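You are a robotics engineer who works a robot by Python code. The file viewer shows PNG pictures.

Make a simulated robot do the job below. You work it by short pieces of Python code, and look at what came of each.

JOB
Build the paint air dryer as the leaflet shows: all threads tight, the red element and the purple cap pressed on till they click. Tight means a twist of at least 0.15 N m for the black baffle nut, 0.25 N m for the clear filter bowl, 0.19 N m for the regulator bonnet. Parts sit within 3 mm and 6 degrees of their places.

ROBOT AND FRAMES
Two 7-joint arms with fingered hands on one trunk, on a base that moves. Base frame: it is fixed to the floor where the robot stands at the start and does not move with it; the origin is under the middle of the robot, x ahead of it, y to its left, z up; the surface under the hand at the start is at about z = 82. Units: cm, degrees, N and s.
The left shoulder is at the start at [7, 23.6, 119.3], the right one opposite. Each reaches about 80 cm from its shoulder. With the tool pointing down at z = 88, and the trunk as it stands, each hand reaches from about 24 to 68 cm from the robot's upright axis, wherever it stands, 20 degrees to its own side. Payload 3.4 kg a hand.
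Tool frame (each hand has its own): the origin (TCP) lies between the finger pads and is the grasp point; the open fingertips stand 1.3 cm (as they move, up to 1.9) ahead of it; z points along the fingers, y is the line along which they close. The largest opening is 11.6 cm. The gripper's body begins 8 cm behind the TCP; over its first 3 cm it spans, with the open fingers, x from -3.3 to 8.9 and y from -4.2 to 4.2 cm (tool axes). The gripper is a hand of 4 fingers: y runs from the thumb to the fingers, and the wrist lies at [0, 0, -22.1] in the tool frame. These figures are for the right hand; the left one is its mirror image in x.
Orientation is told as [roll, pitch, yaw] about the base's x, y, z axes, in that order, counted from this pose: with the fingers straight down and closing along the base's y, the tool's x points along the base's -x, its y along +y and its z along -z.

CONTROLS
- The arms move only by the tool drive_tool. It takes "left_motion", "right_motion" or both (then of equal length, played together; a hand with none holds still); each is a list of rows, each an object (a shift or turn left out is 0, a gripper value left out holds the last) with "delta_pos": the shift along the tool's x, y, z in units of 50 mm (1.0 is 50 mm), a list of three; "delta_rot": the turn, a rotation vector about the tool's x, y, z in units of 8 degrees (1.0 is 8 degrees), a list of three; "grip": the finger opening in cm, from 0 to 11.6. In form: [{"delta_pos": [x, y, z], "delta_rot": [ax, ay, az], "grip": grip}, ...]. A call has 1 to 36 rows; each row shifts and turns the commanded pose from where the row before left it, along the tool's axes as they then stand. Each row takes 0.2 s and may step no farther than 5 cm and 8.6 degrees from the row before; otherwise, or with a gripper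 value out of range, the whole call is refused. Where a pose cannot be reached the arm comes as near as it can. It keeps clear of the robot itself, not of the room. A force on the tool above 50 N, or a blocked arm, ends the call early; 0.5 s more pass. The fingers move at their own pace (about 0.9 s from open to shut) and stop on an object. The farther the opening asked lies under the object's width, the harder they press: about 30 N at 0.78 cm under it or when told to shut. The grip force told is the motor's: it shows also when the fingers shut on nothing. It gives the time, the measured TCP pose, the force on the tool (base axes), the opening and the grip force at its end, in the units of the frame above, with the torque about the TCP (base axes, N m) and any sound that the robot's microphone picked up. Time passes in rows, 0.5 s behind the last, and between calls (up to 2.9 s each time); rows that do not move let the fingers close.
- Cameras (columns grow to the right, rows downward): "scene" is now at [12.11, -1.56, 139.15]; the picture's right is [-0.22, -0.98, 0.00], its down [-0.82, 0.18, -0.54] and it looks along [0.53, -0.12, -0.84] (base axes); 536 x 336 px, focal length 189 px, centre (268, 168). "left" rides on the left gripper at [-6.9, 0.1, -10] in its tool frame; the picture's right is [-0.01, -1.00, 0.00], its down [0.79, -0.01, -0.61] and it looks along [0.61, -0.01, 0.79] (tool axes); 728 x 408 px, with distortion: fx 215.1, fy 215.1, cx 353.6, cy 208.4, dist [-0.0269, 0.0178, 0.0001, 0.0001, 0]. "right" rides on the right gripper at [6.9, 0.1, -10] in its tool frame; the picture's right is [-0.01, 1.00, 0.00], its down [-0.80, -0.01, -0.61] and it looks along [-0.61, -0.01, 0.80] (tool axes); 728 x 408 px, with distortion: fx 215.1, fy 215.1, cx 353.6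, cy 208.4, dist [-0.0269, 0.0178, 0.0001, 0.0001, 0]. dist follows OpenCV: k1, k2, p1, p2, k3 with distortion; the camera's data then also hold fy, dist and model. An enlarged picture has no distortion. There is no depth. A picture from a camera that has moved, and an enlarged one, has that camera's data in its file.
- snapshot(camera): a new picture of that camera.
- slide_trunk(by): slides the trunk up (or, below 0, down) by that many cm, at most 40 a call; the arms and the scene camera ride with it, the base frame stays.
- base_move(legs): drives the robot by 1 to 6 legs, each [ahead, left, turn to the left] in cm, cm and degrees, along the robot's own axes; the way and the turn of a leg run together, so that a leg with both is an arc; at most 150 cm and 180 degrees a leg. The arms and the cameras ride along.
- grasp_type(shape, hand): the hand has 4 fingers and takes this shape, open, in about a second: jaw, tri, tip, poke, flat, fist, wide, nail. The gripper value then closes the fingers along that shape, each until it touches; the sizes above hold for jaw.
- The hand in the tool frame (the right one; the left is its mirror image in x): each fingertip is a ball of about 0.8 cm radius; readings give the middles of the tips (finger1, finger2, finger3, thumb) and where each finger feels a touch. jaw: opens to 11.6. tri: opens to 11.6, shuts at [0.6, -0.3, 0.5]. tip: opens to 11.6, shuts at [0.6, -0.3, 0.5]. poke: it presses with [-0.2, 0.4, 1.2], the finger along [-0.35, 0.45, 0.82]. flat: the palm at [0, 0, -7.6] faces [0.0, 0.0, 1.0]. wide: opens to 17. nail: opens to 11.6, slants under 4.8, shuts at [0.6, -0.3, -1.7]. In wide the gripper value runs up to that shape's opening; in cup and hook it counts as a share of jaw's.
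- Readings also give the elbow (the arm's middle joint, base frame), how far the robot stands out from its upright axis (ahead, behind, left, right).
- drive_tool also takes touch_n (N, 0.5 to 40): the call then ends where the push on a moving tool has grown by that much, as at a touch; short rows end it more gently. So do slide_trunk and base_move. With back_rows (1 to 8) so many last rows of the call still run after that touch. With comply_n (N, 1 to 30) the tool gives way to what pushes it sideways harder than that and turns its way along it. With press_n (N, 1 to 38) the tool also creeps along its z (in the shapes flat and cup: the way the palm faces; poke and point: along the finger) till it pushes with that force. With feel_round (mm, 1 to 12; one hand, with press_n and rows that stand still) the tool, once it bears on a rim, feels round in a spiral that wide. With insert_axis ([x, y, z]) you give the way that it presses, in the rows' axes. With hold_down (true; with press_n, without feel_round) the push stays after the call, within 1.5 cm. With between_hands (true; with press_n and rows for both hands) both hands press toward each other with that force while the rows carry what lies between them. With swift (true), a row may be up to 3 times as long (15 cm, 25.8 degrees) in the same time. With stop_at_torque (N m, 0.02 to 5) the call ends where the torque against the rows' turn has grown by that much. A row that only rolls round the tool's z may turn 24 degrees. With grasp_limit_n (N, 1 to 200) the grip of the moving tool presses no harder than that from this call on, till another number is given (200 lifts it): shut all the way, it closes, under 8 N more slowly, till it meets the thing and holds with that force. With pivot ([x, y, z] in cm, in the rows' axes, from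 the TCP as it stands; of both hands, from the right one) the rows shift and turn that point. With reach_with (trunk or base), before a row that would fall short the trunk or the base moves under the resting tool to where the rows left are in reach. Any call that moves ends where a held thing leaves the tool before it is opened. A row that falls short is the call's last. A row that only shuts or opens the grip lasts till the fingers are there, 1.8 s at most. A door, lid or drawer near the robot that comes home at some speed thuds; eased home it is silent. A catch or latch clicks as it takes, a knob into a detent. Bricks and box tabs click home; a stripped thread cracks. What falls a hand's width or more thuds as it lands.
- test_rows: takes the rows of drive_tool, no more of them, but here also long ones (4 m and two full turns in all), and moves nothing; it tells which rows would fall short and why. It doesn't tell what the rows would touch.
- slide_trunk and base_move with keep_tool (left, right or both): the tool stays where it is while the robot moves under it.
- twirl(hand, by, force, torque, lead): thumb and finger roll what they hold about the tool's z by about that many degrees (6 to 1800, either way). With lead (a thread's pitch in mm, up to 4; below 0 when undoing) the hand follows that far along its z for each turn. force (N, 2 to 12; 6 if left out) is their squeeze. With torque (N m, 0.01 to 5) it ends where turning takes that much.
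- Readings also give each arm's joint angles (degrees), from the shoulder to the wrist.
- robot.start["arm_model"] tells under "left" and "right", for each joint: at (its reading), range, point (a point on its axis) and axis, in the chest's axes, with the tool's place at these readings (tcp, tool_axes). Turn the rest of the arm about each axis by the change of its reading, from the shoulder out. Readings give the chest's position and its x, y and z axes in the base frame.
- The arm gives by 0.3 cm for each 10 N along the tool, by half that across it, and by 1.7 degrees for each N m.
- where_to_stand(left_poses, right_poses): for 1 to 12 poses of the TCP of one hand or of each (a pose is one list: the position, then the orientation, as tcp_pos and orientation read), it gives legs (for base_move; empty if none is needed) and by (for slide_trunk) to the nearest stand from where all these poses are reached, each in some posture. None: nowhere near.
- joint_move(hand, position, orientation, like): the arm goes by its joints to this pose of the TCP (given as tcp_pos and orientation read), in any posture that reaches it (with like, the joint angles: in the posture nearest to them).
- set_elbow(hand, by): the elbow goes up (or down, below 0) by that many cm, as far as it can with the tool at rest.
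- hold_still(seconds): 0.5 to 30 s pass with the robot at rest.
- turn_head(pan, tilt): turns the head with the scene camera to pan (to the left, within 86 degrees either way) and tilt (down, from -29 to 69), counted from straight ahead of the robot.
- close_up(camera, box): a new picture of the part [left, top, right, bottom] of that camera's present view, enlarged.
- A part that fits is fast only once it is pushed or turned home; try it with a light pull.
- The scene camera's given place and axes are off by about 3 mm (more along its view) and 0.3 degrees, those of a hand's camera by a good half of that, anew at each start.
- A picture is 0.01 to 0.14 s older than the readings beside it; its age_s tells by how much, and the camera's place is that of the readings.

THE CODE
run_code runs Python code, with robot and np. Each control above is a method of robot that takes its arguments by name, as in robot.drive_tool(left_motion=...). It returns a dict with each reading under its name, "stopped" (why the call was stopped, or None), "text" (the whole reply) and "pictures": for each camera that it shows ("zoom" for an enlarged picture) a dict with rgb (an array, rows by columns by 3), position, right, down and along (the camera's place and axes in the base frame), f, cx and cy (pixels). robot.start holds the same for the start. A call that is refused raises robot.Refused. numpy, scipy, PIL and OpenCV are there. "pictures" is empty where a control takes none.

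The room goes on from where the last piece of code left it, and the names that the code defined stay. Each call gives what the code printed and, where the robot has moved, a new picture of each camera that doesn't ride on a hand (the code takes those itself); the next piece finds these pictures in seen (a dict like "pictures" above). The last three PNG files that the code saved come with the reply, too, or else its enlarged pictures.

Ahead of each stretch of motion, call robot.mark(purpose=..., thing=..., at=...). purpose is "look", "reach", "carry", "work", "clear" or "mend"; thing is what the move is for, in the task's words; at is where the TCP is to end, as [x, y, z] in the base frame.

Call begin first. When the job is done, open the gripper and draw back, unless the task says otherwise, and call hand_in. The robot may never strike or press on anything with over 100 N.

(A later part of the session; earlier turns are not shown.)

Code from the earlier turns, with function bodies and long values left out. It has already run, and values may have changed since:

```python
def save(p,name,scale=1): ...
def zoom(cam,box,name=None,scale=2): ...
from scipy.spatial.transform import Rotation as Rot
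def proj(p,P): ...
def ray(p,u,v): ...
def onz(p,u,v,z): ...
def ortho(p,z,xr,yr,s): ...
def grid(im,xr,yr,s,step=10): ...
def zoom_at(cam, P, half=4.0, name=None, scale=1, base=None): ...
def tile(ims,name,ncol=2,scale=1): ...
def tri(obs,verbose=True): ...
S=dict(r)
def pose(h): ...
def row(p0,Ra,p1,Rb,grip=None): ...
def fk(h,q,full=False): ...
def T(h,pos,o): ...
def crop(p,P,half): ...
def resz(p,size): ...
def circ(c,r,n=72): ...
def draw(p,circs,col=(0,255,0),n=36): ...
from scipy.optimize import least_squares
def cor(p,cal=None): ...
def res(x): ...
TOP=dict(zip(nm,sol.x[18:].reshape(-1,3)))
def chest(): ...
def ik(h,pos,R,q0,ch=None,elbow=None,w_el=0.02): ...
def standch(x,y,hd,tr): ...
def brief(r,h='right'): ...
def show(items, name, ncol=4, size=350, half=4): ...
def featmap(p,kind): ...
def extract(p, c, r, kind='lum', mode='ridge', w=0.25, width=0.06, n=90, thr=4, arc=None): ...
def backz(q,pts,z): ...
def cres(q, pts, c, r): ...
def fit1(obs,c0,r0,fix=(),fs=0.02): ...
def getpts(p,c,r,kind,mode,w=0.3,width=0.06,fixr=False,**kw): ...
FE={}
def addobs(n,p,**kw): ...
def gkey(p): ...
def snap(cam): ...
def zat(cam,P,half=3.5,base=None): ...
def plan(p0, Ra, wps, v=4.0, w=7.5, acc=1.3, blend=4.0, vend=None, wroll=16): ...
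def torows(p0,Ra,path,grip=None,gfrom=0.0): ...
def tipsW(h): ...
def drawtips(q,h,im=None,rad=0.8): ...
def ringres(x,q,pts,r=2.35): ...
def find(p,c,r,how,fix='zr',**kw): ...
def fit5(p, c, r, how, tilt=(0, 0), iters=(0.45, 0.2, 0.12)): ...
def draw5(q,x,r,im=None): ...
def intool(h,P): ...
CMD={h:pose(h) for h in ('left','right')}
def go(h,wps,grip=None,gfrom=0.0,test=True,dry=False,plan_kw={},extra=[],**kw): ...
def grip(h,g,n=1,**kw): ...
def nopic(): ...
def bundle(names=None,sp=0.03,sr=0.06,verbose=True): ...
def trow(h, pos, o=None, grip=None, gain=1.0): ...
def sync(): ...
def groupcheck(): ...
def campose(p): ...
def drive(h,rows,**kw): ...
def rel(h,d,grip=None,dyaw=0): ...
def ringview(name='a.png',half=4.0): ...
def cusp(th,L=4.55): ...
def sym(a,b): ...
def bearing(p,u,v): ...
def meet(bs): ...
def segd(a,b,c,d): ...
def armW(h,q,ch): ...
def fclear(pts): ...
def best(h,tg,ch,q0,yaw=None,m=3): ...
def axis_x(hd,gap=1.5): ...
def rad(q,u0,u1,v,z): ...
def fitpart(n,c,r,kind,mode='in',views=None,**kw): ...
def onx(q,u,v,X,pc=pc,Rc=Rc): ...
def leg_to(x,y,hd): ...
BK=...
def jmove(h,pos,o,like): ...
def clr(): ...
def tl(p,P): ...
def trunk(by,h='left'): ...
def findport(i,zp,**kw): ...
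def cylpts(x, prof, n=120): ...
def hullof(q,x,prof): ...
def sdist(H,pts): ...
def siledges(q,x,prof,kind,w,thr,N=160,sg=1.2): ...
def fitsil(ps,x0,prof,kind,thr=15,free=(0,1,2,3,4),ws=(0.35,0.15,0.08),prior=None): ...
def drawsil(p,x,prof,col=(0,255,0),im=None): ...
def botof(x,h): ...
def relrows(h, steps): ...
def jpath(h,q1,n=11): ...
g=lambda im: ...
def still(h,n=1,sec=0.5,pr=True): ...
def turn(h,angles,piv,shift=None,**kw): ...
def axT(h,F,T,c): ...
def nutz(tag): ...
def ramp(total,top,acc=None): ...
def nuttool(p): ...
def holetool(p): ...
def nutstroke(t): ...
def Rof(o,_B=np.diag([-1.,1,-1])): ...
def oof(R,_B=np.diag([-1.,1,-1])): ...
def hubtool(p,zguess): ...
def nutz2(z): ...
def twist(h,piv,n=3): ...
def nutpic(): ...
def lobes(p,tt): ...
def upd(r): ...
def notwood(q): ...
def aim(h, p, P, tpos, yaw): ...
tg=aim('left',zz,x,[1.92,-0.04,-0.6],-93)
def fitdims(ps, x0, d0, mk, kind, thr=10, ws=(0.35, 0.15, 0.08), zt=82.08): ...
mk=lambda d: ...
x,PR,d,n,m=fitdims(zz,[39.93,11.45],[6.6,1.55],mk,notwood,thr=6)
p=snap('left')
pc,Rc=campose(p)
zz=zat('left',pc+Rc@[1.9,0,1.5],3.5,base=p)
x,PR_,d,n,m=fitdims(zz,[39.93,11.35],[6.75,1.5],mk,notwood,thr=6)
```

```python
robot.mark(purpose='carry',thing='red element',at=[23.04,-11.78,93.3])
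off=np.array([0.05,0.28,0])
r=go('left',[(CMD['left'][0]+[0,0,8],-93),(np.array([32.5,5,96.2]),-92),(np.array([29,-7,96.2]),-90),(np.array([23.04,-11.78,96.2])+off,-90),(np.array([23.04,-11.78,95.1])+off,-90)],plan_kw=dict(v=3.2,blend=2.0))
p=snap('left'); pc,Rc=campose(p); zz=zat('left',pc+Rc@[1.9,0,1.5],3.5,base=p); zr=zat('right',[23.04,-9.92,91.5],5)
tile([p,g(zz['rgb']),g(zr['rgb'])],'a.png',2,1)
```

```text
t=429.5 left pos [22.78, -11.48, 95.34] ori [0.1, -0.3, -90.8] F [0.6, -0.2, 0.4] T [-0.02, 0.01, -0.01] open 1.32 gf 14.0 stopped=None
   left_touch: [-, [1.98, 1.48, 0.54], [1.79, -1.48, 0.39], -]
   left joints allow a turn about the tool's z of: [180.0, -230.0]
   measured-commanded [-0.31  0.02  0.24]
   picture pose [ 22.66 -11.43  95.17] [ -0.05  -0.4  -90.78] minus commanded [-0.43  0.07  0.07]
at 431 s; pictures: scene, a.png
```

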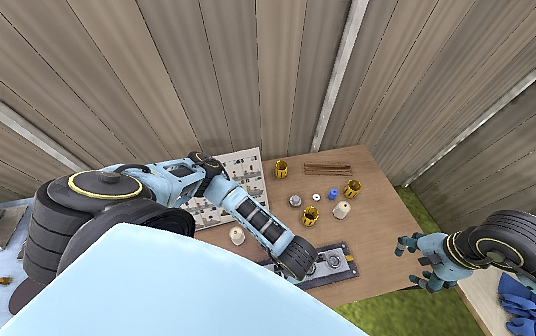

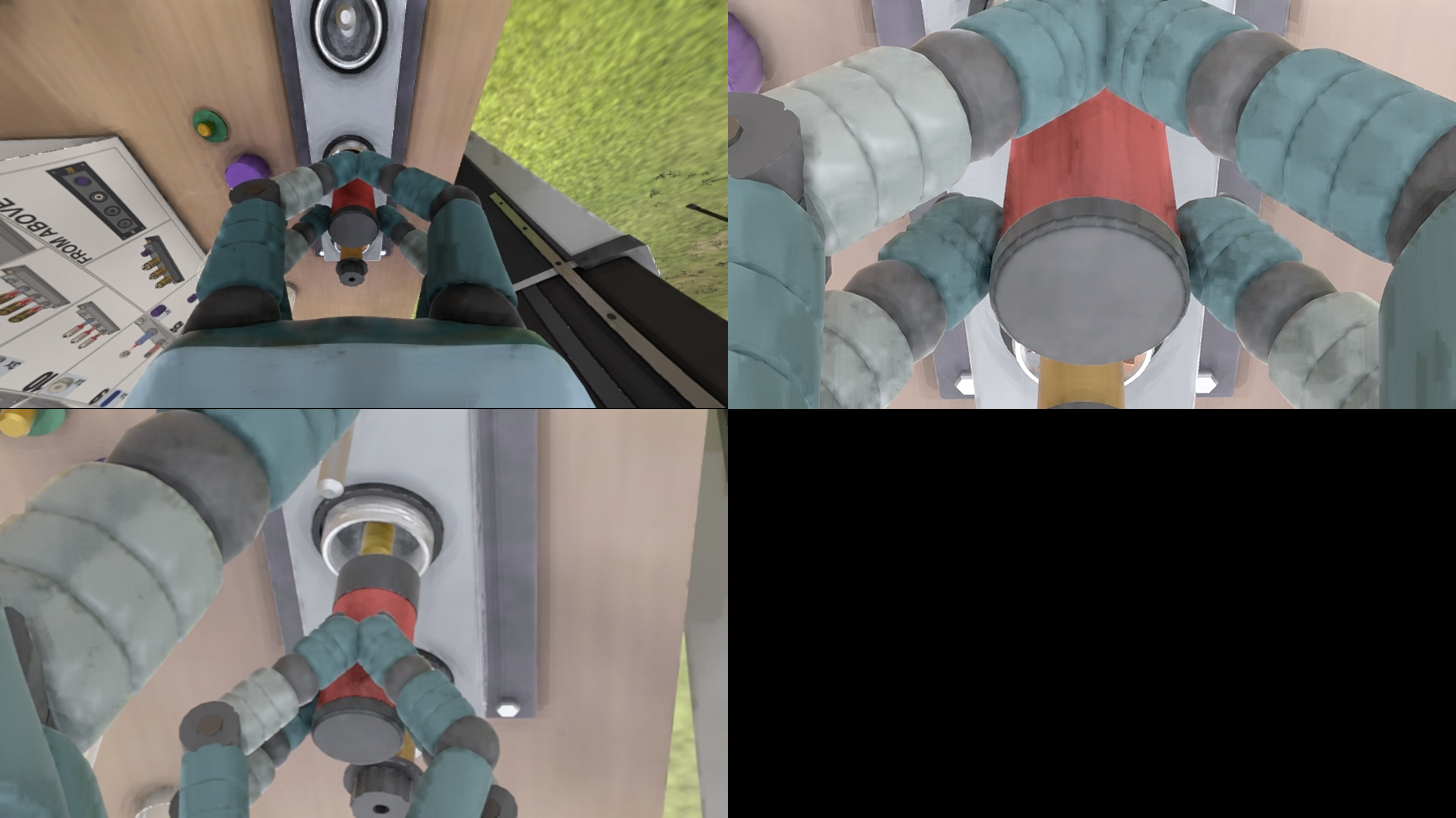

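```python
def resync(h,p=None):
    p=p or snap(h); pc,Rc=campose(p); pm,Rm=pose(h)
    CMD[h]=((pc+pm)/2,Rot.from_matrix(np.array([Rc,Rm])).mean().as_matrix())
resync('left',p)
def portsin(cam,p,ids):
    o=[]
    for i in ids:
        c,n=findport(i,zat(cam,FE['port%d'%i]['c'],3.0,base=p)); d=c-FE['port%d'%i]['c']; print('  ',cam,'port',i,c,'off',d,n); o.append(d)
    return o
portsin('left',p,(0,1,2))
PR=[(0,1.41),(0.1,1.5),(6.75,1.5)]
xl=pc+Rc@[1.86,-0.02,-0.87]; print('red top by tool',xl,'foot',pc+Rc@[1.86,-0.02,5.88])
pr=snap('right'); portsin('right',pr,(1,))
def redf(q):
    im=q['rgb'].astype(float); s=im.sum(-1)+30
    return np.maximum(150-im.mean(-1),(im[...,0]-im[...,1])/s*400)
zr=zat('right',[22.8,-9.7,92],4,base=pr)
xr,n,m=fitsil(zr,xl,PR,redf,free=(0,1,4),thr=10); print('right',xr,n,m,'foot',botof(xr,6.75))
tile([drawsil(zz,xl,PR,im=g(zz['rgb'])),drawsil(zr,xr,PR,im=g(zr['rgb']))],'a.png',2,1)
```

```text
left port 0 [22.87 -0.34 88.28] off [-0.16  0.1   0.  ] 26
   left port 1 [22.95 -9.78 88.27] off [-0.1   0.15  0.  ] 21
   left port 2 [ 22.89 -19.28  88.28] off [-0.16  0.15  0.  ] 62
red top by tool [22.67 -9.56 96.03] foot [22.67 -9.61 89.28]
   right port 1 [22.98 -9.85 88.27] off [-0.07  0.08  0.  ] 57
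right [22.78 -9.55 96.03  0.   -0.09] 72 89 foot [22.79 -9.55 89.28]
at 435 s; pictures: a.png
```

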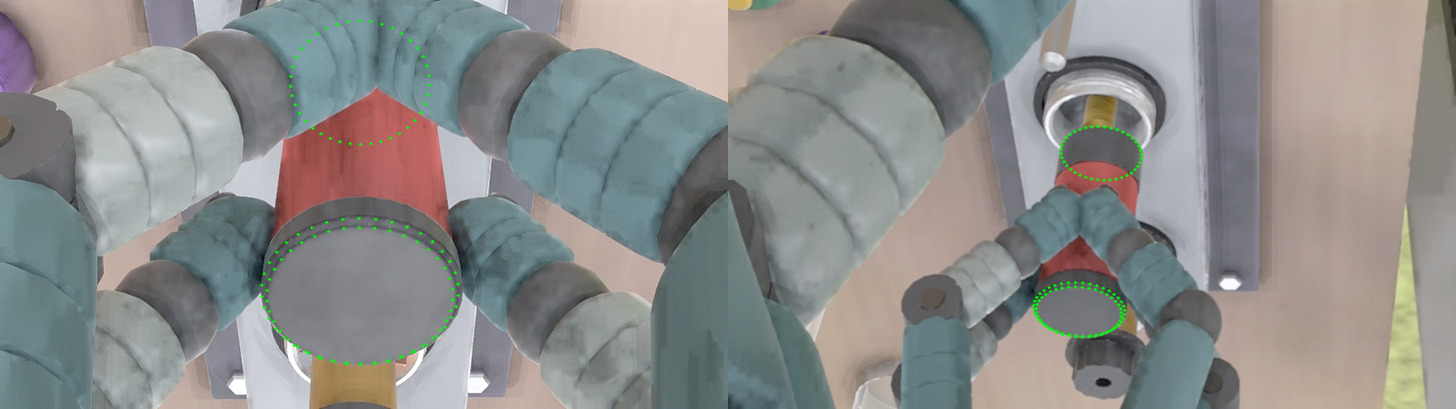

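```python
z0_=pose('left')[0][2]
r=drive('left',relrows('left',[[0.21,-0.22,-0.2],[0,0,-0.3],[0,0,-0.25]]+[[0,0,-0.2]]*9),touch_n=4)
print('down',z0_-pose('left')[0][2])
p=snap('left'); pc,Rc=campose(p); zz=zat('left',pc+Rc@[1.9,0,1.5],3.5,base=p); zr=zat('right',[23.04,-9.92,91],4)
tile([drawsil(zz,pc+Rc@[1.86,-0.02,-0.87],PR,im=g(zz['rgb'])),g(zr['rgb'])],'a.png',2,1)
```

```text
SOUND: heard: snap
   SOUND: heard: snap
t=439.9 left pos [22.93, -11.92, 92.88] ori [0.2, -0.3, -90.8] F [2.3, -0.6, -0.3] T [-0.05, -0.01, -0.1] open 1.33 gf 14.0 stopped=stopped in row 12 (left hand): the force on the tool changed by as much as was asked; the commanded pose now lies on the row's line, as far along as the tool got
   left_touch: [-, [1.9, 1.45, 0.47], [1.8, -1.49, 0.4], -]
   left joints allow a turn about the tool's z of: [170.0, -230.0]
   heard: snap
   stopped in row 12 (left hand): the force on the tool changed by as much as was asked; the commanded pose now lies on the row's line, as far along as the tool got
   picture pose [ 23.1  -11.76  92.97] [  0.04  -0.37 -90.89] minus commanded [0.17 0.16 0.09]
down 2.460000000000008
at 442 s; pictures: scene, a.png
```

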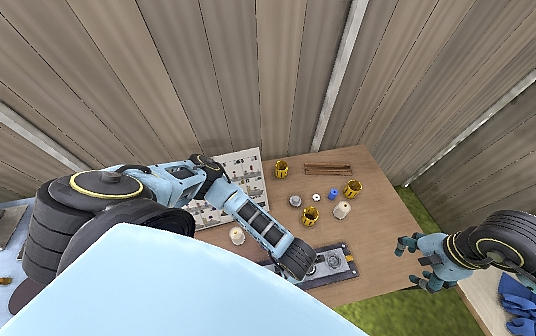

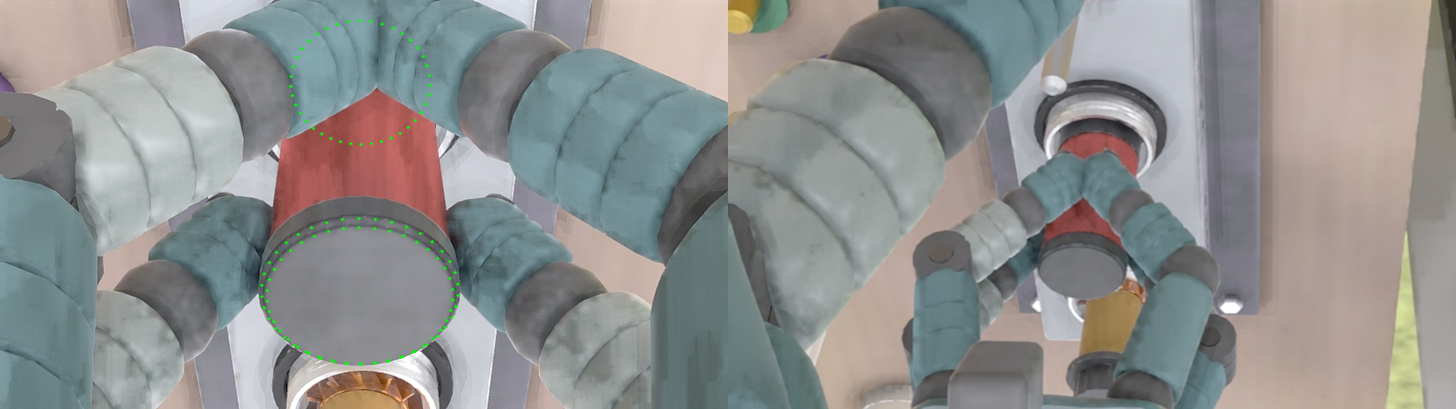

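```python
robot.mark(purpose='work',thing='red element',at=[23.0,-11.8,92.8])
r=drive('left',relrows('left',[[0,0,-0.07]]*5),touch_n=6)
F1=r['left_force'][2]
r=drive('left',relrows('left',[[0,0,0.08]]*8),touch_n=max(F1,0)+3.5)
p=snap('left'); pc,Rc=campose(p); zz=zat('left',pc+Rc@[1.9,0,1.5],3.5,base=p); zr=zat('right',[23.04,-9.92,91],4)
tile([drawsil(zz,pc+Rc@[1.86,-0.02,-0.87],PR,im=g(zz['rgb'])),g(zr['rgb'])],'a.png',2,1)
```

```text
t=443.6 left pos [22.93, -11.92, 92.85] ori [0.2, -0.2, -90.8] F [2.0, 0.2, 2.3] T [0.05, -0.03, -0.08] open 1.33 gf 13.6 stopped=stopped in row 5 (left hand): the force on the tool changed by as much as was asked; the commanded pose now lies on the row's line, as far along as the tool got
   left_touch: [-, [1.86, 1.43, 0.53], [1.79, -1.45, 0.41], -]
   left joints allow a turn about the tool's z of: [170.0, -230.0]
   stopped in row 5 (left hand): the force on the tool changed by as much as was asked; the commanded pose now lies on the row's line, as far along as the tool got
   picture pose [ 23.1  -11.77  92.93] [  0.04  -0.28 -90.89] minus commanded [0.17 0.15 0.08]
t=445.7 left pos [22.92, -11.92, 92.89] ori [0.1, -0.4, -91.0] F [1.8, -1.5, -1.3] T [-0.04, -0.04, 0.0] open 1.32 gf 13.4 stopped=stopped in row 5 (left hand): the force on the tool changed by as much as was asked; the commanded pose now lies on the row's line, as far along as the tool got
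   left_touch: [-, [1.89, 1.52, 0.41], [1.78, -1.37, 0.39], -]
   left joints allow a turn about the tool's z of: [170.0, -230.0]
   stopped in row 5 (left hand): the force on the tool changed by as much as was asked; the commanded pose now lies on the row's line, as far along as the tool got
   picture pose [ 23.09 -11.77  92.97] [  0.03  -0.39 -90.88] minus commanded [0.17 0.15 0.08]
at 447 s; pictures: scene, a.png
```

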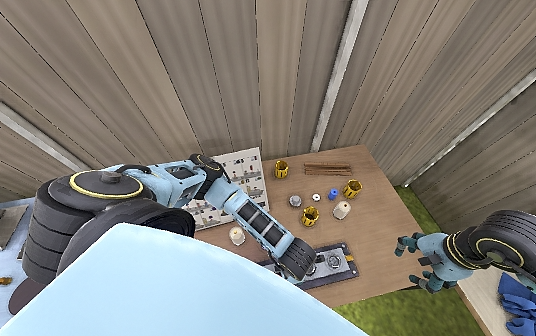

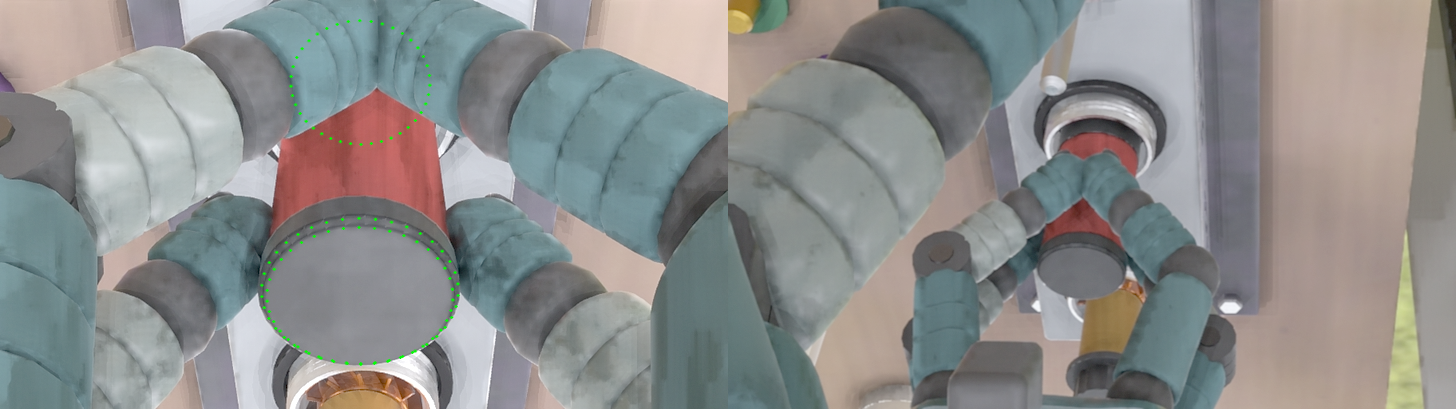

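```python
cp,cR=chest(); print(cp,S['left_joint angles'],S['trunk travel left (down, up)'])
for dy in (0,6):
  for yaw,P in ((90,[69.74,34.75,83.45]),(-60,[68.8,38.3,83.45])):
    for dz in (0,-4,-8,-12):
        q,c=best('left',np.array(P),(cp+[0,dy,dz],cR),q0=[85,85,-130,60,-70,43,10 if yaw>0 else -140],yaw=yaw,m=10)
        print(dy,yaw,dz,np.round(q),round(c,2))
```

```text
[  6.1    0.84 141.13] [41.1, 24.5, -101.9, 114.5, -144.9, 83.1, -38.6] [-91.7, 2.3]
0 90 0 [  30.   54. -134.   12.   22.   47.  -39.] nan
0 90 -4 [  47.   65. -137.   32.   -3.   41.  -26.] 4.91
0 90 -8 [  63.   77. -137.   49.  -27.   39.  -15.] 5.32
0 90 -12 [  79.   88. -137.   59.  -51.   43.   -3.] 5.01
0 -60 0 [  -2.   61.  -18.   27.  -90.   50. -162.] nan
0 -60 -4 [  -7.   60.  -12.   26.  -90.   57. -162.] nan
0 -60 -8 [  -1.   78.  -52.   44.  -54.   46. -162.] 5.8
0 -60 -12 [  63.   89. -126.   55.  -42.   43. -162.] 6.22
6 90 0 [  44.   55. -137.   27.   -3.   39.  -19.] 5.14
6 90 -4 [  60.   68. -137.   48.  -26.   34.   -8.] 6.11
6 90 -8 [  72.   79. -137.   60.  -47.   36.    4.] 6.26
6 90 -12 [  86.   88. -137.   69.  -66.   43.   13.] 6.08
6 -60 0 [  11.   53.  -30.   20.  -90.   51. -162.] nan
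6 -60 -4 [  28.   74.  -90.   45.  -48.   39. -155.] 7.17
6 -60 -8 [  19.   83.  -75.   58.  -59.   41. -147.] 7.65
6 -60 -12 [  82.   91. -135.   67.  -62.   43. -143.] 7.87
at 447 s; pictures: none, as the robot has not moved
```

```python
for yaw,P in ((90,[69.74,38.55,83.45]),(90,[69.74,34.75,83.45])):
    for dz in (-7,-9,-11,-13):
        q,c=best('left',np.array(P),(cp+[0,0,dz],cR),q0=[75,85,-130,55,-40,43,0],yaw=yaw,m=10)
        pts=armW('left',q,(cp+[0,0,dz],cR))[2]
        print(yaw,P,dz,np.round(q),round(c,2),'elbow',np.round(pts[3]))
print(S['right_tcp_pos'])
```

```text
90 [69.74, 38.55, 83.45] -7 [  36.   73. -111.   32.  -22.   46.  -24.] 5.46 elbow [ 49.  28. 125.]
90 [69.74, 38.55, 83.45] -9 [  46.   79. -119.   41.  -26.   44.  -21.] 5.95 elbow [ 49.  29. 126.]
90 [69.74, 38.55, 83.45] -11 [  64.   83. -135.   47.  -30.   43.  -19.] 6.2 elbow [ 49.  30. 126.]
90 [69.74, 38.55, 83.45] -13 [  73.   89. -134.   53.  -42.   45.  -13.] 6.33 elbow [ 48.  32. 125.]
90 [69.74, 34.75, 83.45] -7 [  59.   75. -137.   45.  -21.   39.  -18.] 5.3 elbow [ 50.  27. 128.]
90 [69.74, 34.75, 83.45] -9 [  67.   80. -137.   52.  -33.   39.  -12.] 5.29 elbow [ 50.  29. 128.]
90 [69.74, 34.75, 83.45] -11 [  75.   86. -137.   57.  -45.   41.   -6.] 5.13 elbow [ 48.  31. 127.]
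90 [69.74, 34.75, 83.45] -13 [-56.  97. -11.  61. -38.  40.  -8.] 5.28 elbow [ 49.  30. 127.]
[16.59, -39.59, 110.92]
at 447 s; pictures: none, as the robot has not moved
```

```python
robot.mark(purpose='clear',thing='red element',at=[23.0,-11.8,96.5])
r=grip('left',4.5,1); resync('left')
robot.mark(purpose='reach',thing='white disc',at=[69.74,38.55,83.45])
r=go('left',[(CMD['left'][0]+[0,0,4.5],-88),([38,-9,103],-35),([53,1,115],15),([64,24,116],65),([69.74,38.55,116],90)],plan_kw=dict(v=4.5,w=8.3,blend=3))
r=trunk(-11)
print(S['left_joint angles'],S['chest position'],clr())
p=snap('left'); zz=zat('left',BK['white2'],4,base=p); zr=zat('right',[23.04,-9.92,91],6)
tile([p,zz,zr],'a.png',2,1)
```

```text
t=448.7 left pos [23.0, -11.87, 92.95] ori [0.1, -0.3, -90.8] F [0.2, -0.5, 0.0] T [-0.02, -0.03, 0.03] open 4.49 gf 0.1 stopped=None
   left_mean force: [0.69, -0.04, -0.35]
   left joints allow a turn about the tool's z of: [170.0, -230.0]
   picture pose [ 22.84 -11.88  92.97] [ -0.1   -0.32 -90.79] minus commanded [-0.08  0.04  0.08]
t=455.4 left pos [69.76, 38.6, 116.28] ori [0.0, -0.2, 90.4] F [-0.4, 0.1, 0.8] T [-0.01, 0.03, 0.0] open 4.52 gf 0.0 stopped=None
   left joints allow a turn about the tool's z of: [170.0, -230.0]
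   measured-commanded [0.02 0.05 0.28]
   picture pose [ 69.7   38.77 116.24] [-0.13 -0.28 90.3 ] minus commanded [-0.04  0.22  0.24]
t=457.4 left pos [69.61, 38.66, 105.24] ori [0.1, -0.2, 90.4] F [-0.5, 0.0, 0.3] T [-0.04, 0.02, 0.03] open 4.52 gf 0.0 stopped=None
[50.3, 115.3, -78.2, 75.0, -67.2, 71.1, 1.7] [6.18, 1.07, 129.9] 21.84
at 457 s; pictures: scene, a.png
```

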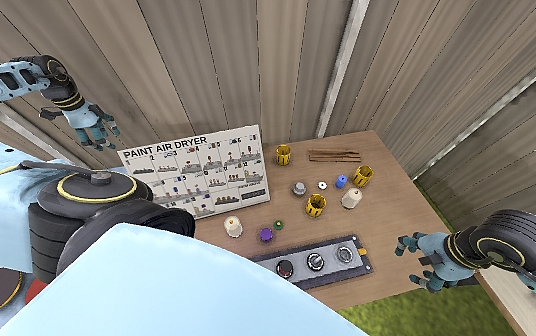

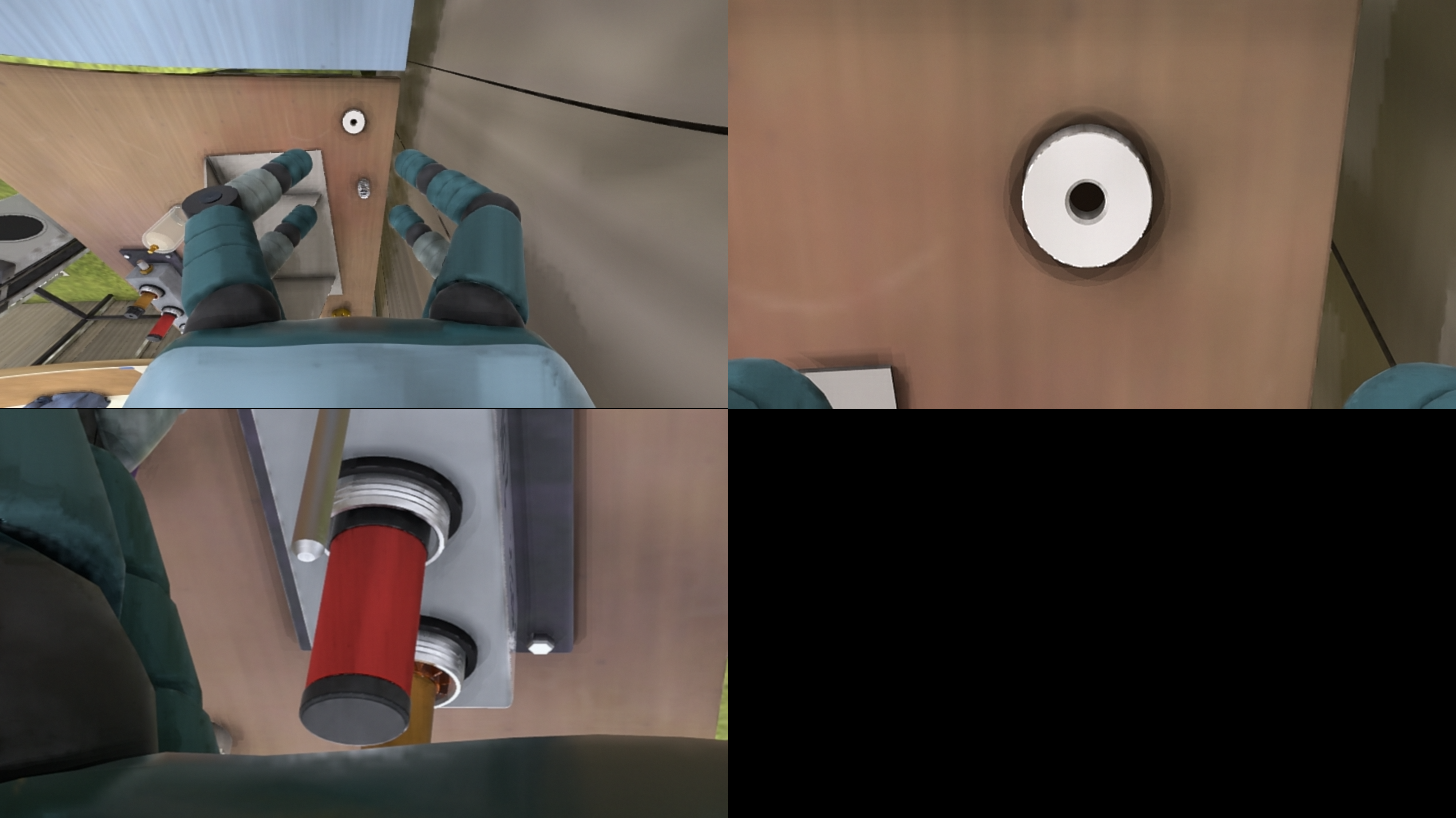

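```python
HW=FE['white']['how']
c,r_,n=find(zz,BK['white2'],1.59,HW,fix='z'); print(c,r_,n)
q86,cl=best('left',np.array([c[0],c[1]+1.9,86]),chest(),q0=[64,83,-135,47,-30,43,-19],yaw=90,m=12); print(np.round(q86),cl)
jpath('left',q86)
# clearance against the elbow's swing at the lowest pose
def swing(P,yaw,j3s):
    for j3 in j3s:
        def f(q):
            Pp,R,_=armW('left',q,chest()); return np.r_[Pp-P,R[0,2]*20,R[1,2]*20,((oof(R)[2]-yaw+180)%360-180)*0.2,(q[2]-j3)*0.2]
        s=least_squares(f,[50,85,j3,47,-30,43,-19]); print(j3,np.round(s.x),round(fclear(armW('left',s.x,chest())[2]),2),round(s.cost,3))
swing(np.array([c[0],c[1]+1.9,83.45]),90,(-40,-60,-80,-100,-120,-135))
```

```text
[69.81 36.84 82.82] 1.5926025287297285 90
[  77.   91. -134.   55.  -48.   47.  -10.] 8.0997346379504
0.0 [ 69.61  38.9  105.23] [-0. -0. 90.] clr 21.8 wrist [ 69.6  38.9 127.4]
0.1 [ 69.3   38.75 102.37] [ 1.  2. 91.] clr 19.7 wrist [ 69.6  39.4 124.5]
0.2 [68.99 38.55 99.66] [ 2.  3. 92.] clr 17.6 wrist [ 69.6  39.8 121.8]
0.3 [68.7  38.34 97.14] [ 2.  4. 92.] clr 15.8 wrist [ 69.5  40.  119.2]
0.4 [68.47 38.14 94.82] [ 3.  5. 93.] clr 14.1 wrist [ 69.4  40.  116.9]
0.5 [68.32 38.   92.71] [ 3.  5. 93.] clr 12.7 wrist [ 69.3  40.  114.7]
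0.6 [68.28 37.93 90.84] [ 3.  5. 93.] clr 11.4 wrist [ 69.3  39.8 112.9]
0.7 [68.37 37.96 89.21] [ 2.  4. 92.] clr 10.3 wrist [ 69.3  39.6 111.3]
0.8 [68.64 38.1  87.85] [ 2.  3. 92.] clr 9.4 wrist [ 69.4  39.3 109.9]
0.9 [69.11 38.36 86.77] [ 1.  2. 91.] clr 8.7 wrist [ 69.5  39.  108.9]
1.0 [69.81 38.74 86.  ] [ 0. -0. 90.] clr 8.1 wrist [ 69.8  38.7 108.1]
-40 [-12.  83. -40.  48. -54.  48. -10.] 6.33 0.0
-60 [  3.  85. -60.  48. -49.  47. -12.] 6.36 0.0
-80 [ 20.  85. -80.  48. -44.  46. -13.] 6.38 0.0
-100 [  37.   85. -100.   48.  -40.   45.  -14.] 6.39 0.0
-120 [  54.   85. -120.   48.  -36.   44.  -16.] 6.39 0.0
-135 [  66.   84. -135.   48.  -31.   43.  -18.] 6.39 0.0
at 457 s; pictures: none, as the robot has not moved
```

```python
P=np.array([c[0]-0.05,c[1]+1.8,86])
def f(q):
    Pp,R,_=armW('left',q,chest()); return np.r_[Pp-P,R[0,2]*20,R[1,2]*20,((oof(R)[2]-90+180)%360-180)*0.2,(q[2]+80)*0.2]
s=least_squares(f,[25,90,-80,55,-55,47,-10]); print(np.round(s.x),fclear(armW('left',s.x,chest())[2]))
jpath('left',s.x,6)
assert fclear(armW('left',s.x,chest())[2])>7.3
r=jmove('left',P,90,s.x); print(clr())
p=snap('left'); zz=zat('left',[69.8,36.8,82.8],2.6,base=p)
c,r_,n=find(zz,[69.8,36.8,82.82],1.59,HW,fix='z'); print(c,r_,n,tl(zz,c))
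tile([p,draw(cor(zz),[(c,r_),(c-[0,0,0.74],r_)])],'a.png',2,1)
```

```text
[ 21.  91. -80.  55. -46.  46. -10.] 8.076041682873862
0.0 [ 69.61  38.9  105.23] [-0. -0. 90.] clr 21.8 wrist [ 69.6  38.9 127.4]
0.2 [ 70.75  37.96 101.81] [ 0.  1. 89.] clr 19.3 wrist [ 70.8  38.3 123.9]
0.4 [71.36 37.41 98.08] [ 0.  1. 89.] clr 16.5 wrist [ 71.5  37.9 120.2]
0.6 [71.42 37.3  94.13] [ 0.  1. 89.] clr 13.6 wrist [ 71.5  37.9 116.3]
0.8 [70.89 37.7  90.06] [ 0.  1. 89.] clr 10.8 wrist [ 71.   38.1 112.2]
1.0 [69.76 38.64 86.  ] [ 0. -0. 90.] clr 8.1 wrist [ 69.8  38.6 108.1]
t=459.0 left pos [69.68, 38.77, 86.01] ori [0.0, 0.0, 89.8] F [-0.6, -0.1, -0.2] T [0.03, 0.01, 0.01] open 4.52 gf 0.2 stopped=None
   [28.6, 90.7, -87.8, 54.8, -45.2, 45.9, -11.4] [46.86, 32.19, 127.83] [6.21, 0.99, 130.07]
8.11
[69.8  36.78 82.82] 1.5923151809837777 87 [ 1.96 -0.13  3.22]
at 459 s; pictures: scene, a.png
```

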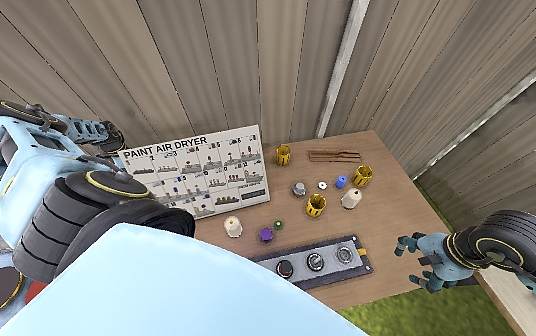

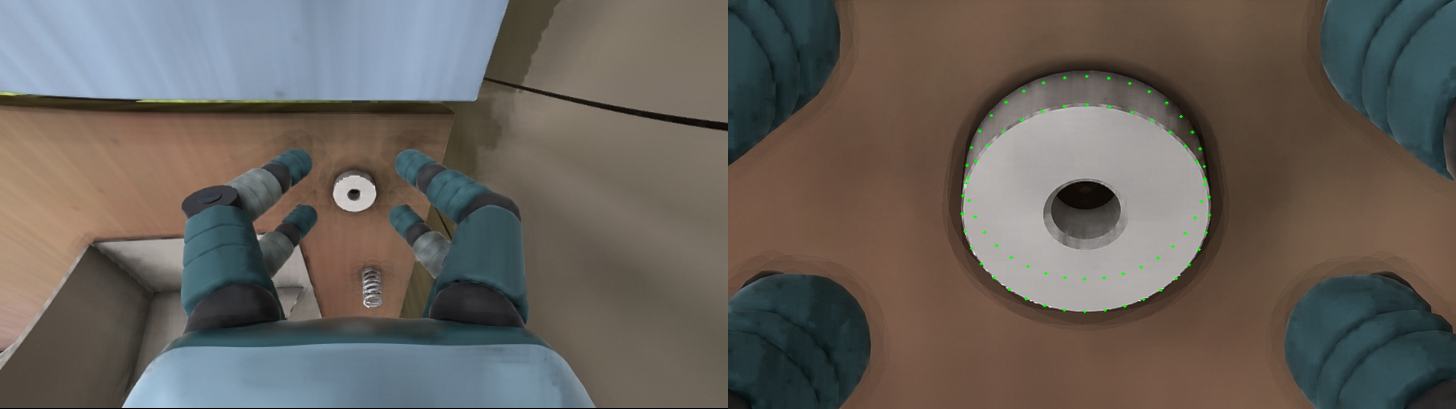

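```python
mkd=lambda d:(d[0],[(0,d[1]),(d[0],d[1])])
x,PD,d,n,m=fitdims(zz,[69.8,36.85],[0.88,1.58],mkd,'grey',thr=8,ws=(0.2,0.1,0.06)); print(x,d,n,m,tl(zz,x[:3]))
t=tl(zz,x[:3]); sh=CMD['left'][1]@np.array([t[0]-1.91,t[1]+0.02,0])
r=drive('left',relrows('left',[[sh[0]/2,sh[1]/2,-0.5],[sh[0]/2,sh[1]/2,-0.7],[0,0,-0.6],[0,0,-0.35],[0,0,-0.2]]+[[0,0,-0.1]]*5),touch_n=2.5)
print(clr(),S['left_fingertips'])
p=snap('left'); zz=zat('left',[69.8,36.8,82.8],2.6,base=p)
x,PD,d,n,m=fitdims(zz,x,d,mkd,'grey',thr=8,ws=(0.2,0.1,0.06)); print(x,d,n,m,tl(zz,x[:3]))
tile([p,drawsil(zz,x,PD)],'a.png',2,1)
```

```text
[69.8  36.86 82.93  0.    0.  ] [0.85 1.59] 160 160 [ 1.88 -0.13  3.11]
t=461.9 left pos [69.82, 38.69, 83.28] ori [0.0, 0.0, 89.8] F [-0.4, 0.5, 1.2] T [0.02, -0.02, 0.01] open 4.53 gf 0.0 stopped=stopped in row 10 (left hand): the force on the tool changed by as much as was asked; the commanded pose now lies on the row's line, as far along as the tool got
   left_touch: [[-1.99, 3.28, 1.39], -, -, -]
   left joints allow a turn about the tool's z of: [160.0, -180.0]
   stopped in row 10 (left hand): the force on the tool changed by as much as was asked; the commanded pose now lies on the row's line, as far along as the tool got
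   picture pose [69.69 38.73 83.31] [-0.17  0.02 89.9 ] minus commanded [-0.13  0.04  0.03]
6.37 [[-1.9, 3.16, 0.5], [1.91, 3.08, 0.5], [1.91, -3.13, 0.46], [-1.9, -2.99, 0.43]]
[69.75 36.84 82.93  0.    0.  ] [0.85 1.59] 159 159 [ 1.89 -0.06  0.39]
at 462 s; pictures: scene, a.png
```

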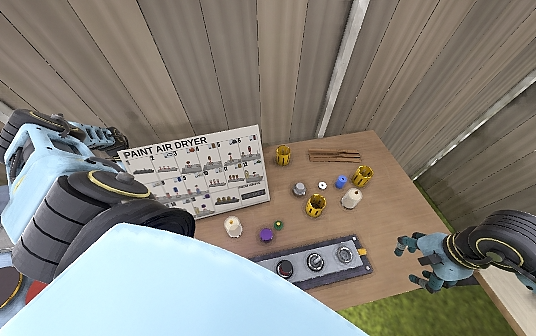

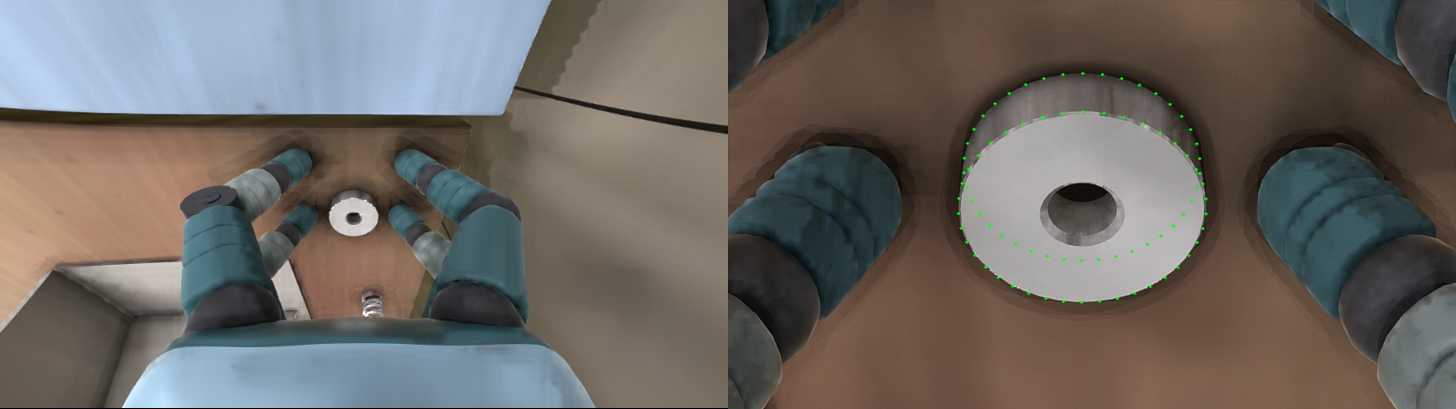

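```python
r=grip('left',0.6,1,grasp_limit_n=9)
print(S['left_fingertips'])
def disctool(h='left',t0=(1.89,-0.03,0.42)):
    p=snap(h); pc,Rc=campose(p); zz=zat(h,pc+Rc@np.array(t0),2.6,base=p)
    x,n=fit5(zz,pc+Rc@np.array(t0),1.59,{**HW,'thr':10},iters=(0.3,0.15,0.1)); print('   disc',x,n,'tool',tl(zz,x[:3]))
    return x,p,zz
x,p,zz=disctool(); i0=drawsil(zz,x,PD)
robot.mark(purpose='carry',thing='white disc',at=[23.04,-21.3,89.8])
r=drive('left',relrows('left',[[0,0,0.3],[0,0,0.6],[0,0,0.6]]))
x,p,zz=disctool()
tile([i0,drawsil(zz,x,PD)],'a.png',2,1)
```

```text
t=467.1 left pos [69.81, 38.68, 83.29] ori [0.0, 0.0, 89.8] F [-0.4, -0.2, 0.8] T [-0.01, 0.01, 0.01] open 2.20 gf 9.7 stopped=None
   left_mean force: [0.01, -0.02, 0.6]
   left_touch: [-, [1.99, 1.59, 0.52], [1.94, -1.64, 0.46], -]
   left joints allow a turn about the tool's z of: [160.0, -180.0]
   picture pose [69.68 38.71 83.31] [-0.22  0.04 89.89] minus commanded [-0.14  0.02  0.03]
[[-1.86, 0.85, -0.06], [1.9, 2.07, 0.41], [1.88, -2.13, 0.46], [-1.89, -1.1, 0.12]]
   disc [69.72 36.58 82.77 -0.08 -0.14] 70 tool [ 2.13 -0.04  0.54]
t=469.2 left pos [69.73, 38.8, 84.92] ori [0.0, 0.0, 89.8] F [1.0, 0.6, -0.5] T [0.01, -0.02, 0.0] open 2.20 gf 9.2 stopped=None
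   left_touch: [-, [2.02, 1.63, 0.61], [1.97, -1.58, 0.38], -]
   left joints allow a turn about the tool's z of: [160.0, -180.0]
   measured-commanded [-0.09  0.11  0.14]
   picture pose [69.75 38.6  84.99] [-0.18  0.09 90.03] minus commanded [-0.07 -0.09  0.21]
   disc [69.78 36.44 84.42 -0.22 -0.29] 69 tool [ 2.17 -0.04  0.57]
at 470 s; pictures: scene, a.png
```

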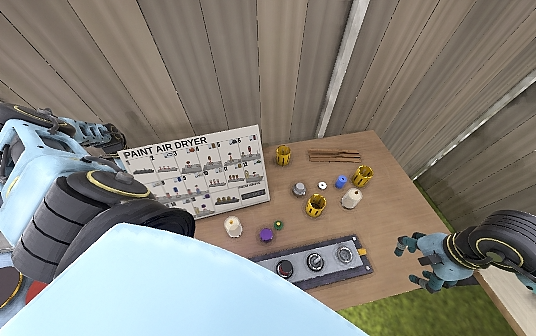

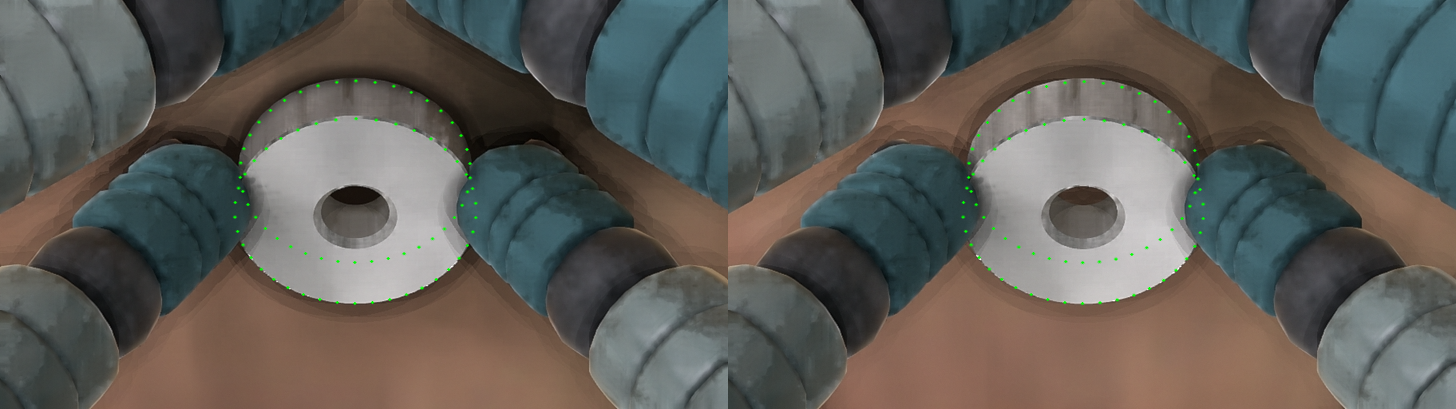

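```python
DISC0=zz
r=go('left',[([69.76,38.0,95],90),([68.5,35,104.5],90)],plan_kw=dict(v=3.5,vend=3)); print(clr())
r=trunk(10)
x,p,zz=disctool()
assert abs(tl(zz,x[:3])[2]-0.57)<0.25
resync('left',p)
r=go('left',[([61,14,114.5],90),([50,-8,112],90),([33,-18,99],90),([23.04,-17.45,98.5],90),([23.04,-17.45,96.6],90)],plan_kw=dict(v=4.0,blend=3))
x,p,zz=disctool(); zr=zat('right',[23.04,-19.41,93],4.5)
tile([p,drawsil(zz,x,PD),zr],'a.png',2,1)
```

```text
t=474.6 left pos [68.61, 35.02, 104.38] ori [-0.1, -0.1, 89.8] F [-0.2, 0.5, 0.1] T [0.01, 0.03, 0.0] open 2.20 gf 8.5 stopped=None
   left_touch: [-, [1.96, 1.54, 0.48], [1.93, -1.5, 0.42], -]
   left joints allow a turn about the tool's z of: [180.0, -230.0]
   measured-commanded [ 0.11  0.02 -0.12]
   picture pose [ 68.51  34.99 104.54] [-0.12  0.05 90.  ] minus commanded [ 0.01 -0.01  0.04]
20.18
t=477.0 left pos [68.46, 34.99, 114.5] ori [0.0, 0.0, 89.8] F [0.7, 0.3, 0.0] T [0.02, 0.02, 0.01] open 2.19 gf 8.5 stopped=None
   left_touch: [-, [2.01, 1.61, 0.48], [1.99, -1.58, 0.45], -]
   disc [ 68.58  32.74 113.81  -0.02  -1.26] 63 tool [ 2.26 -0.02  0.61]
   SOUND: heard: thud
   SOUND: heard: thud
t=485.1 left pos [23.32, -17.75, 96.88] ori [0.1, 0.0, 90.3] F [-0.6, -0.2, 0.8] T [0.0, 0.03, -0.03] open 0.67 gf 0.1 stopped=None
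   left joints allow a turn about the tool's z of: [340.0, -60.0]
   heard: thud
   measured-commanded [ 0.28 -0.3   0.28]
   picture pose [ 23.35 -17.61  96.75] [-0.22 -0.05 90.43] minus commanded [ 0.31 -0.16  0.15]
Traceback (most recent call last):
  File "code173", line 9, in <module>
    x,p,zz=disctool(); zr=zat('right',[23.04,-19.41,93],4.5)
           ~~~~~~~~^^
  File "code172", line 6, in disctool
    x,n=fit5(zz,pc+Rc@np.array(t0),1.59,{**HW,'thr':10},iters=(0.3,0.15,0.1)); print('   disc',x,n,'tool',tl(zz,x[:3]))
        ~~~~^^^^^^^^^^^^^^^^^^^^^^^^^^^^^^^^^^^^^^^^^^^^^^^^^^^^^^^^^^^^^^^^^
  File "code36", line 24, in fit5
    s=least_squares(f,x,loss='cauchy',f_scale=max(0.02,w/6),x_scale=[.1,.1,.1,3,3]); x=s.x
  File "code36", line 23, in f
    return np.concatenate(o)
           ~~~~~~~~~~~~~~^^^
ValueError: need at least one array to concatenate
at 485 s; pictures: scene, 1115_zoom.png, 1120_zoom.png
```

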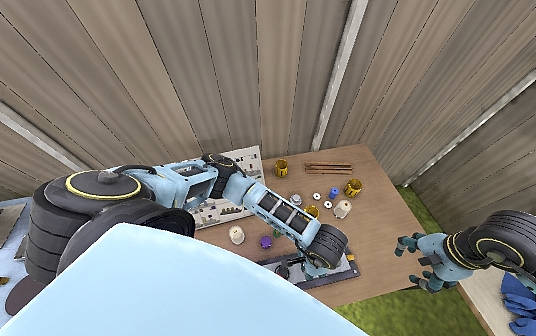

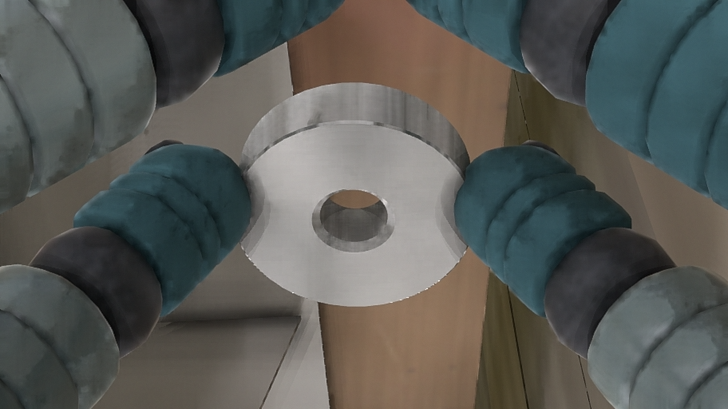

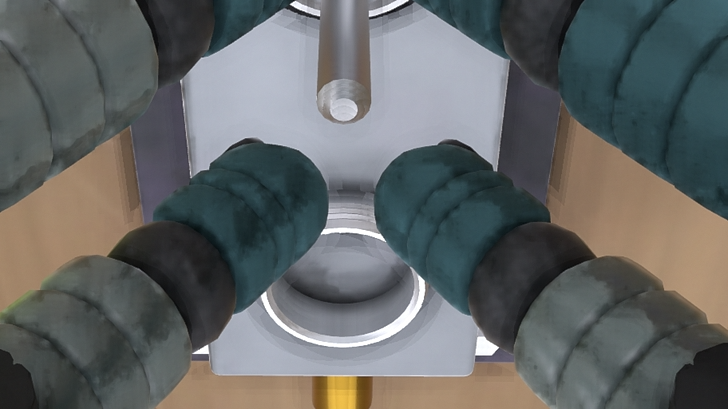

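```python
z1=zoom('scene',[270,165,380,234]); z1['cam']='scene'
pl=snap('left'); pr=snap('right')
tile([z1,pl,pr],'a.png',2,1)
```

```text
at 485 s; pictures: a.png
```

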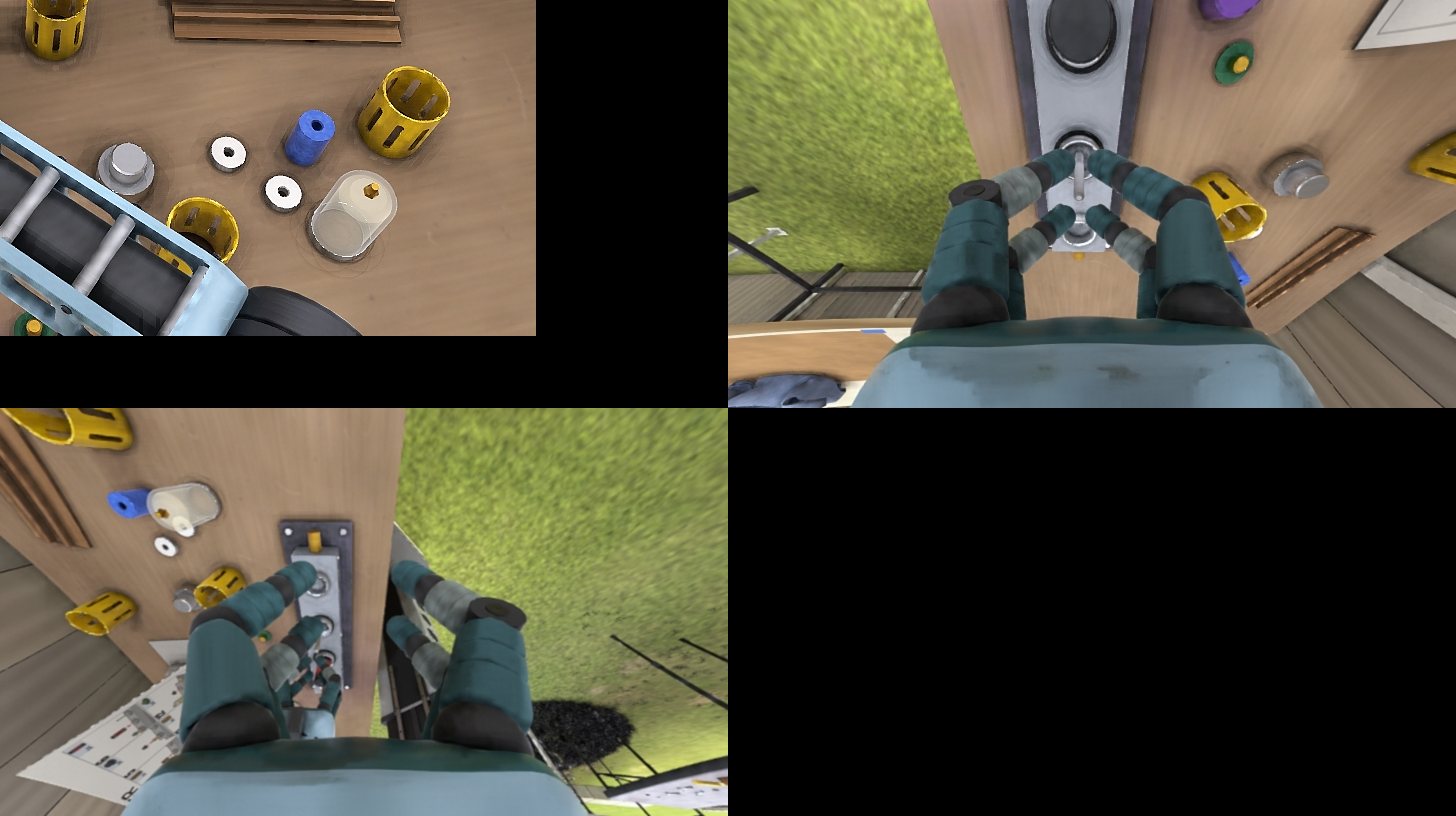

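```python
print({k:np.round(v,2).tolist() for k,v in TOP.items()} if isinstance(TOP,dict) else TOP)
q=cor(z1); c0=onz(q,283,191,82.93); print(c0)
zs=zat('scene',c0,6); c,r_,n=find(zs,c0,1.58,HW,fix='zr'); print('dropped',c,n)
cw,r_,n=find(zs,[49.96,-33.42,82.93],1.58,HW,fix='zr'); print('front',cw,n)
D2=c+np.array([49.96,-33.42,82.93])-cw; print('dropped corrected',D2)
circs=[([49.96,-33.42,82.93],1.59),([49.06,-40.53,86.94],1.6),([41.09,-26.53,88.95],2.82),([49.71,-23.17,86.41],1.5),([40.9,-40.3,82.08],2.4),([49.5,-49,88.95],2.82),([66.5,-20.5,88.95],2.82),([38.07,-17.43,82.3],1.69),(c,1.59)]
tile([draw(resz(q,900),[(np.array(a),b) for a,b in circs])],'a.png',1,1)
```

```text
{'bronze': [48.18, -15.49, 85.09], 'white': [49.98, -33.47, 82.75], 'blue': [49.11, -40.65, 86.81], 'green': [38.04, -17.48, 83.42], 'bonnet': [49.75, -23.27, 86.25], 'purple': [34.96, -7.25, 84.48], 'red': [39.87, 11.44, 88.44], 'bowlA': [36.38, 18.32, 91.78], 'bowlB': [39.29, 3.75, 91.79], 'bowlC': [40.83, -40.51, 91.69], 'guardA': [41.16, -26.64, 88.67], 'rod1': [23.03, -0.44, 92.5], 'nip': [23.04, -9.91, 88.37], 'rod3': [23.03, -19.44, 94.54], 'bolt': [27.63, 6.93, 83.14]}
[ 45.22 -36.87  82.93]
dropped [ 45.14 -36.9   82.93] 85
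front [ 49.93 -33.41  82.93] 87
dropped corrected [ 45.17 -36.91  82.93]
at 485 s; pictures: a.png
```

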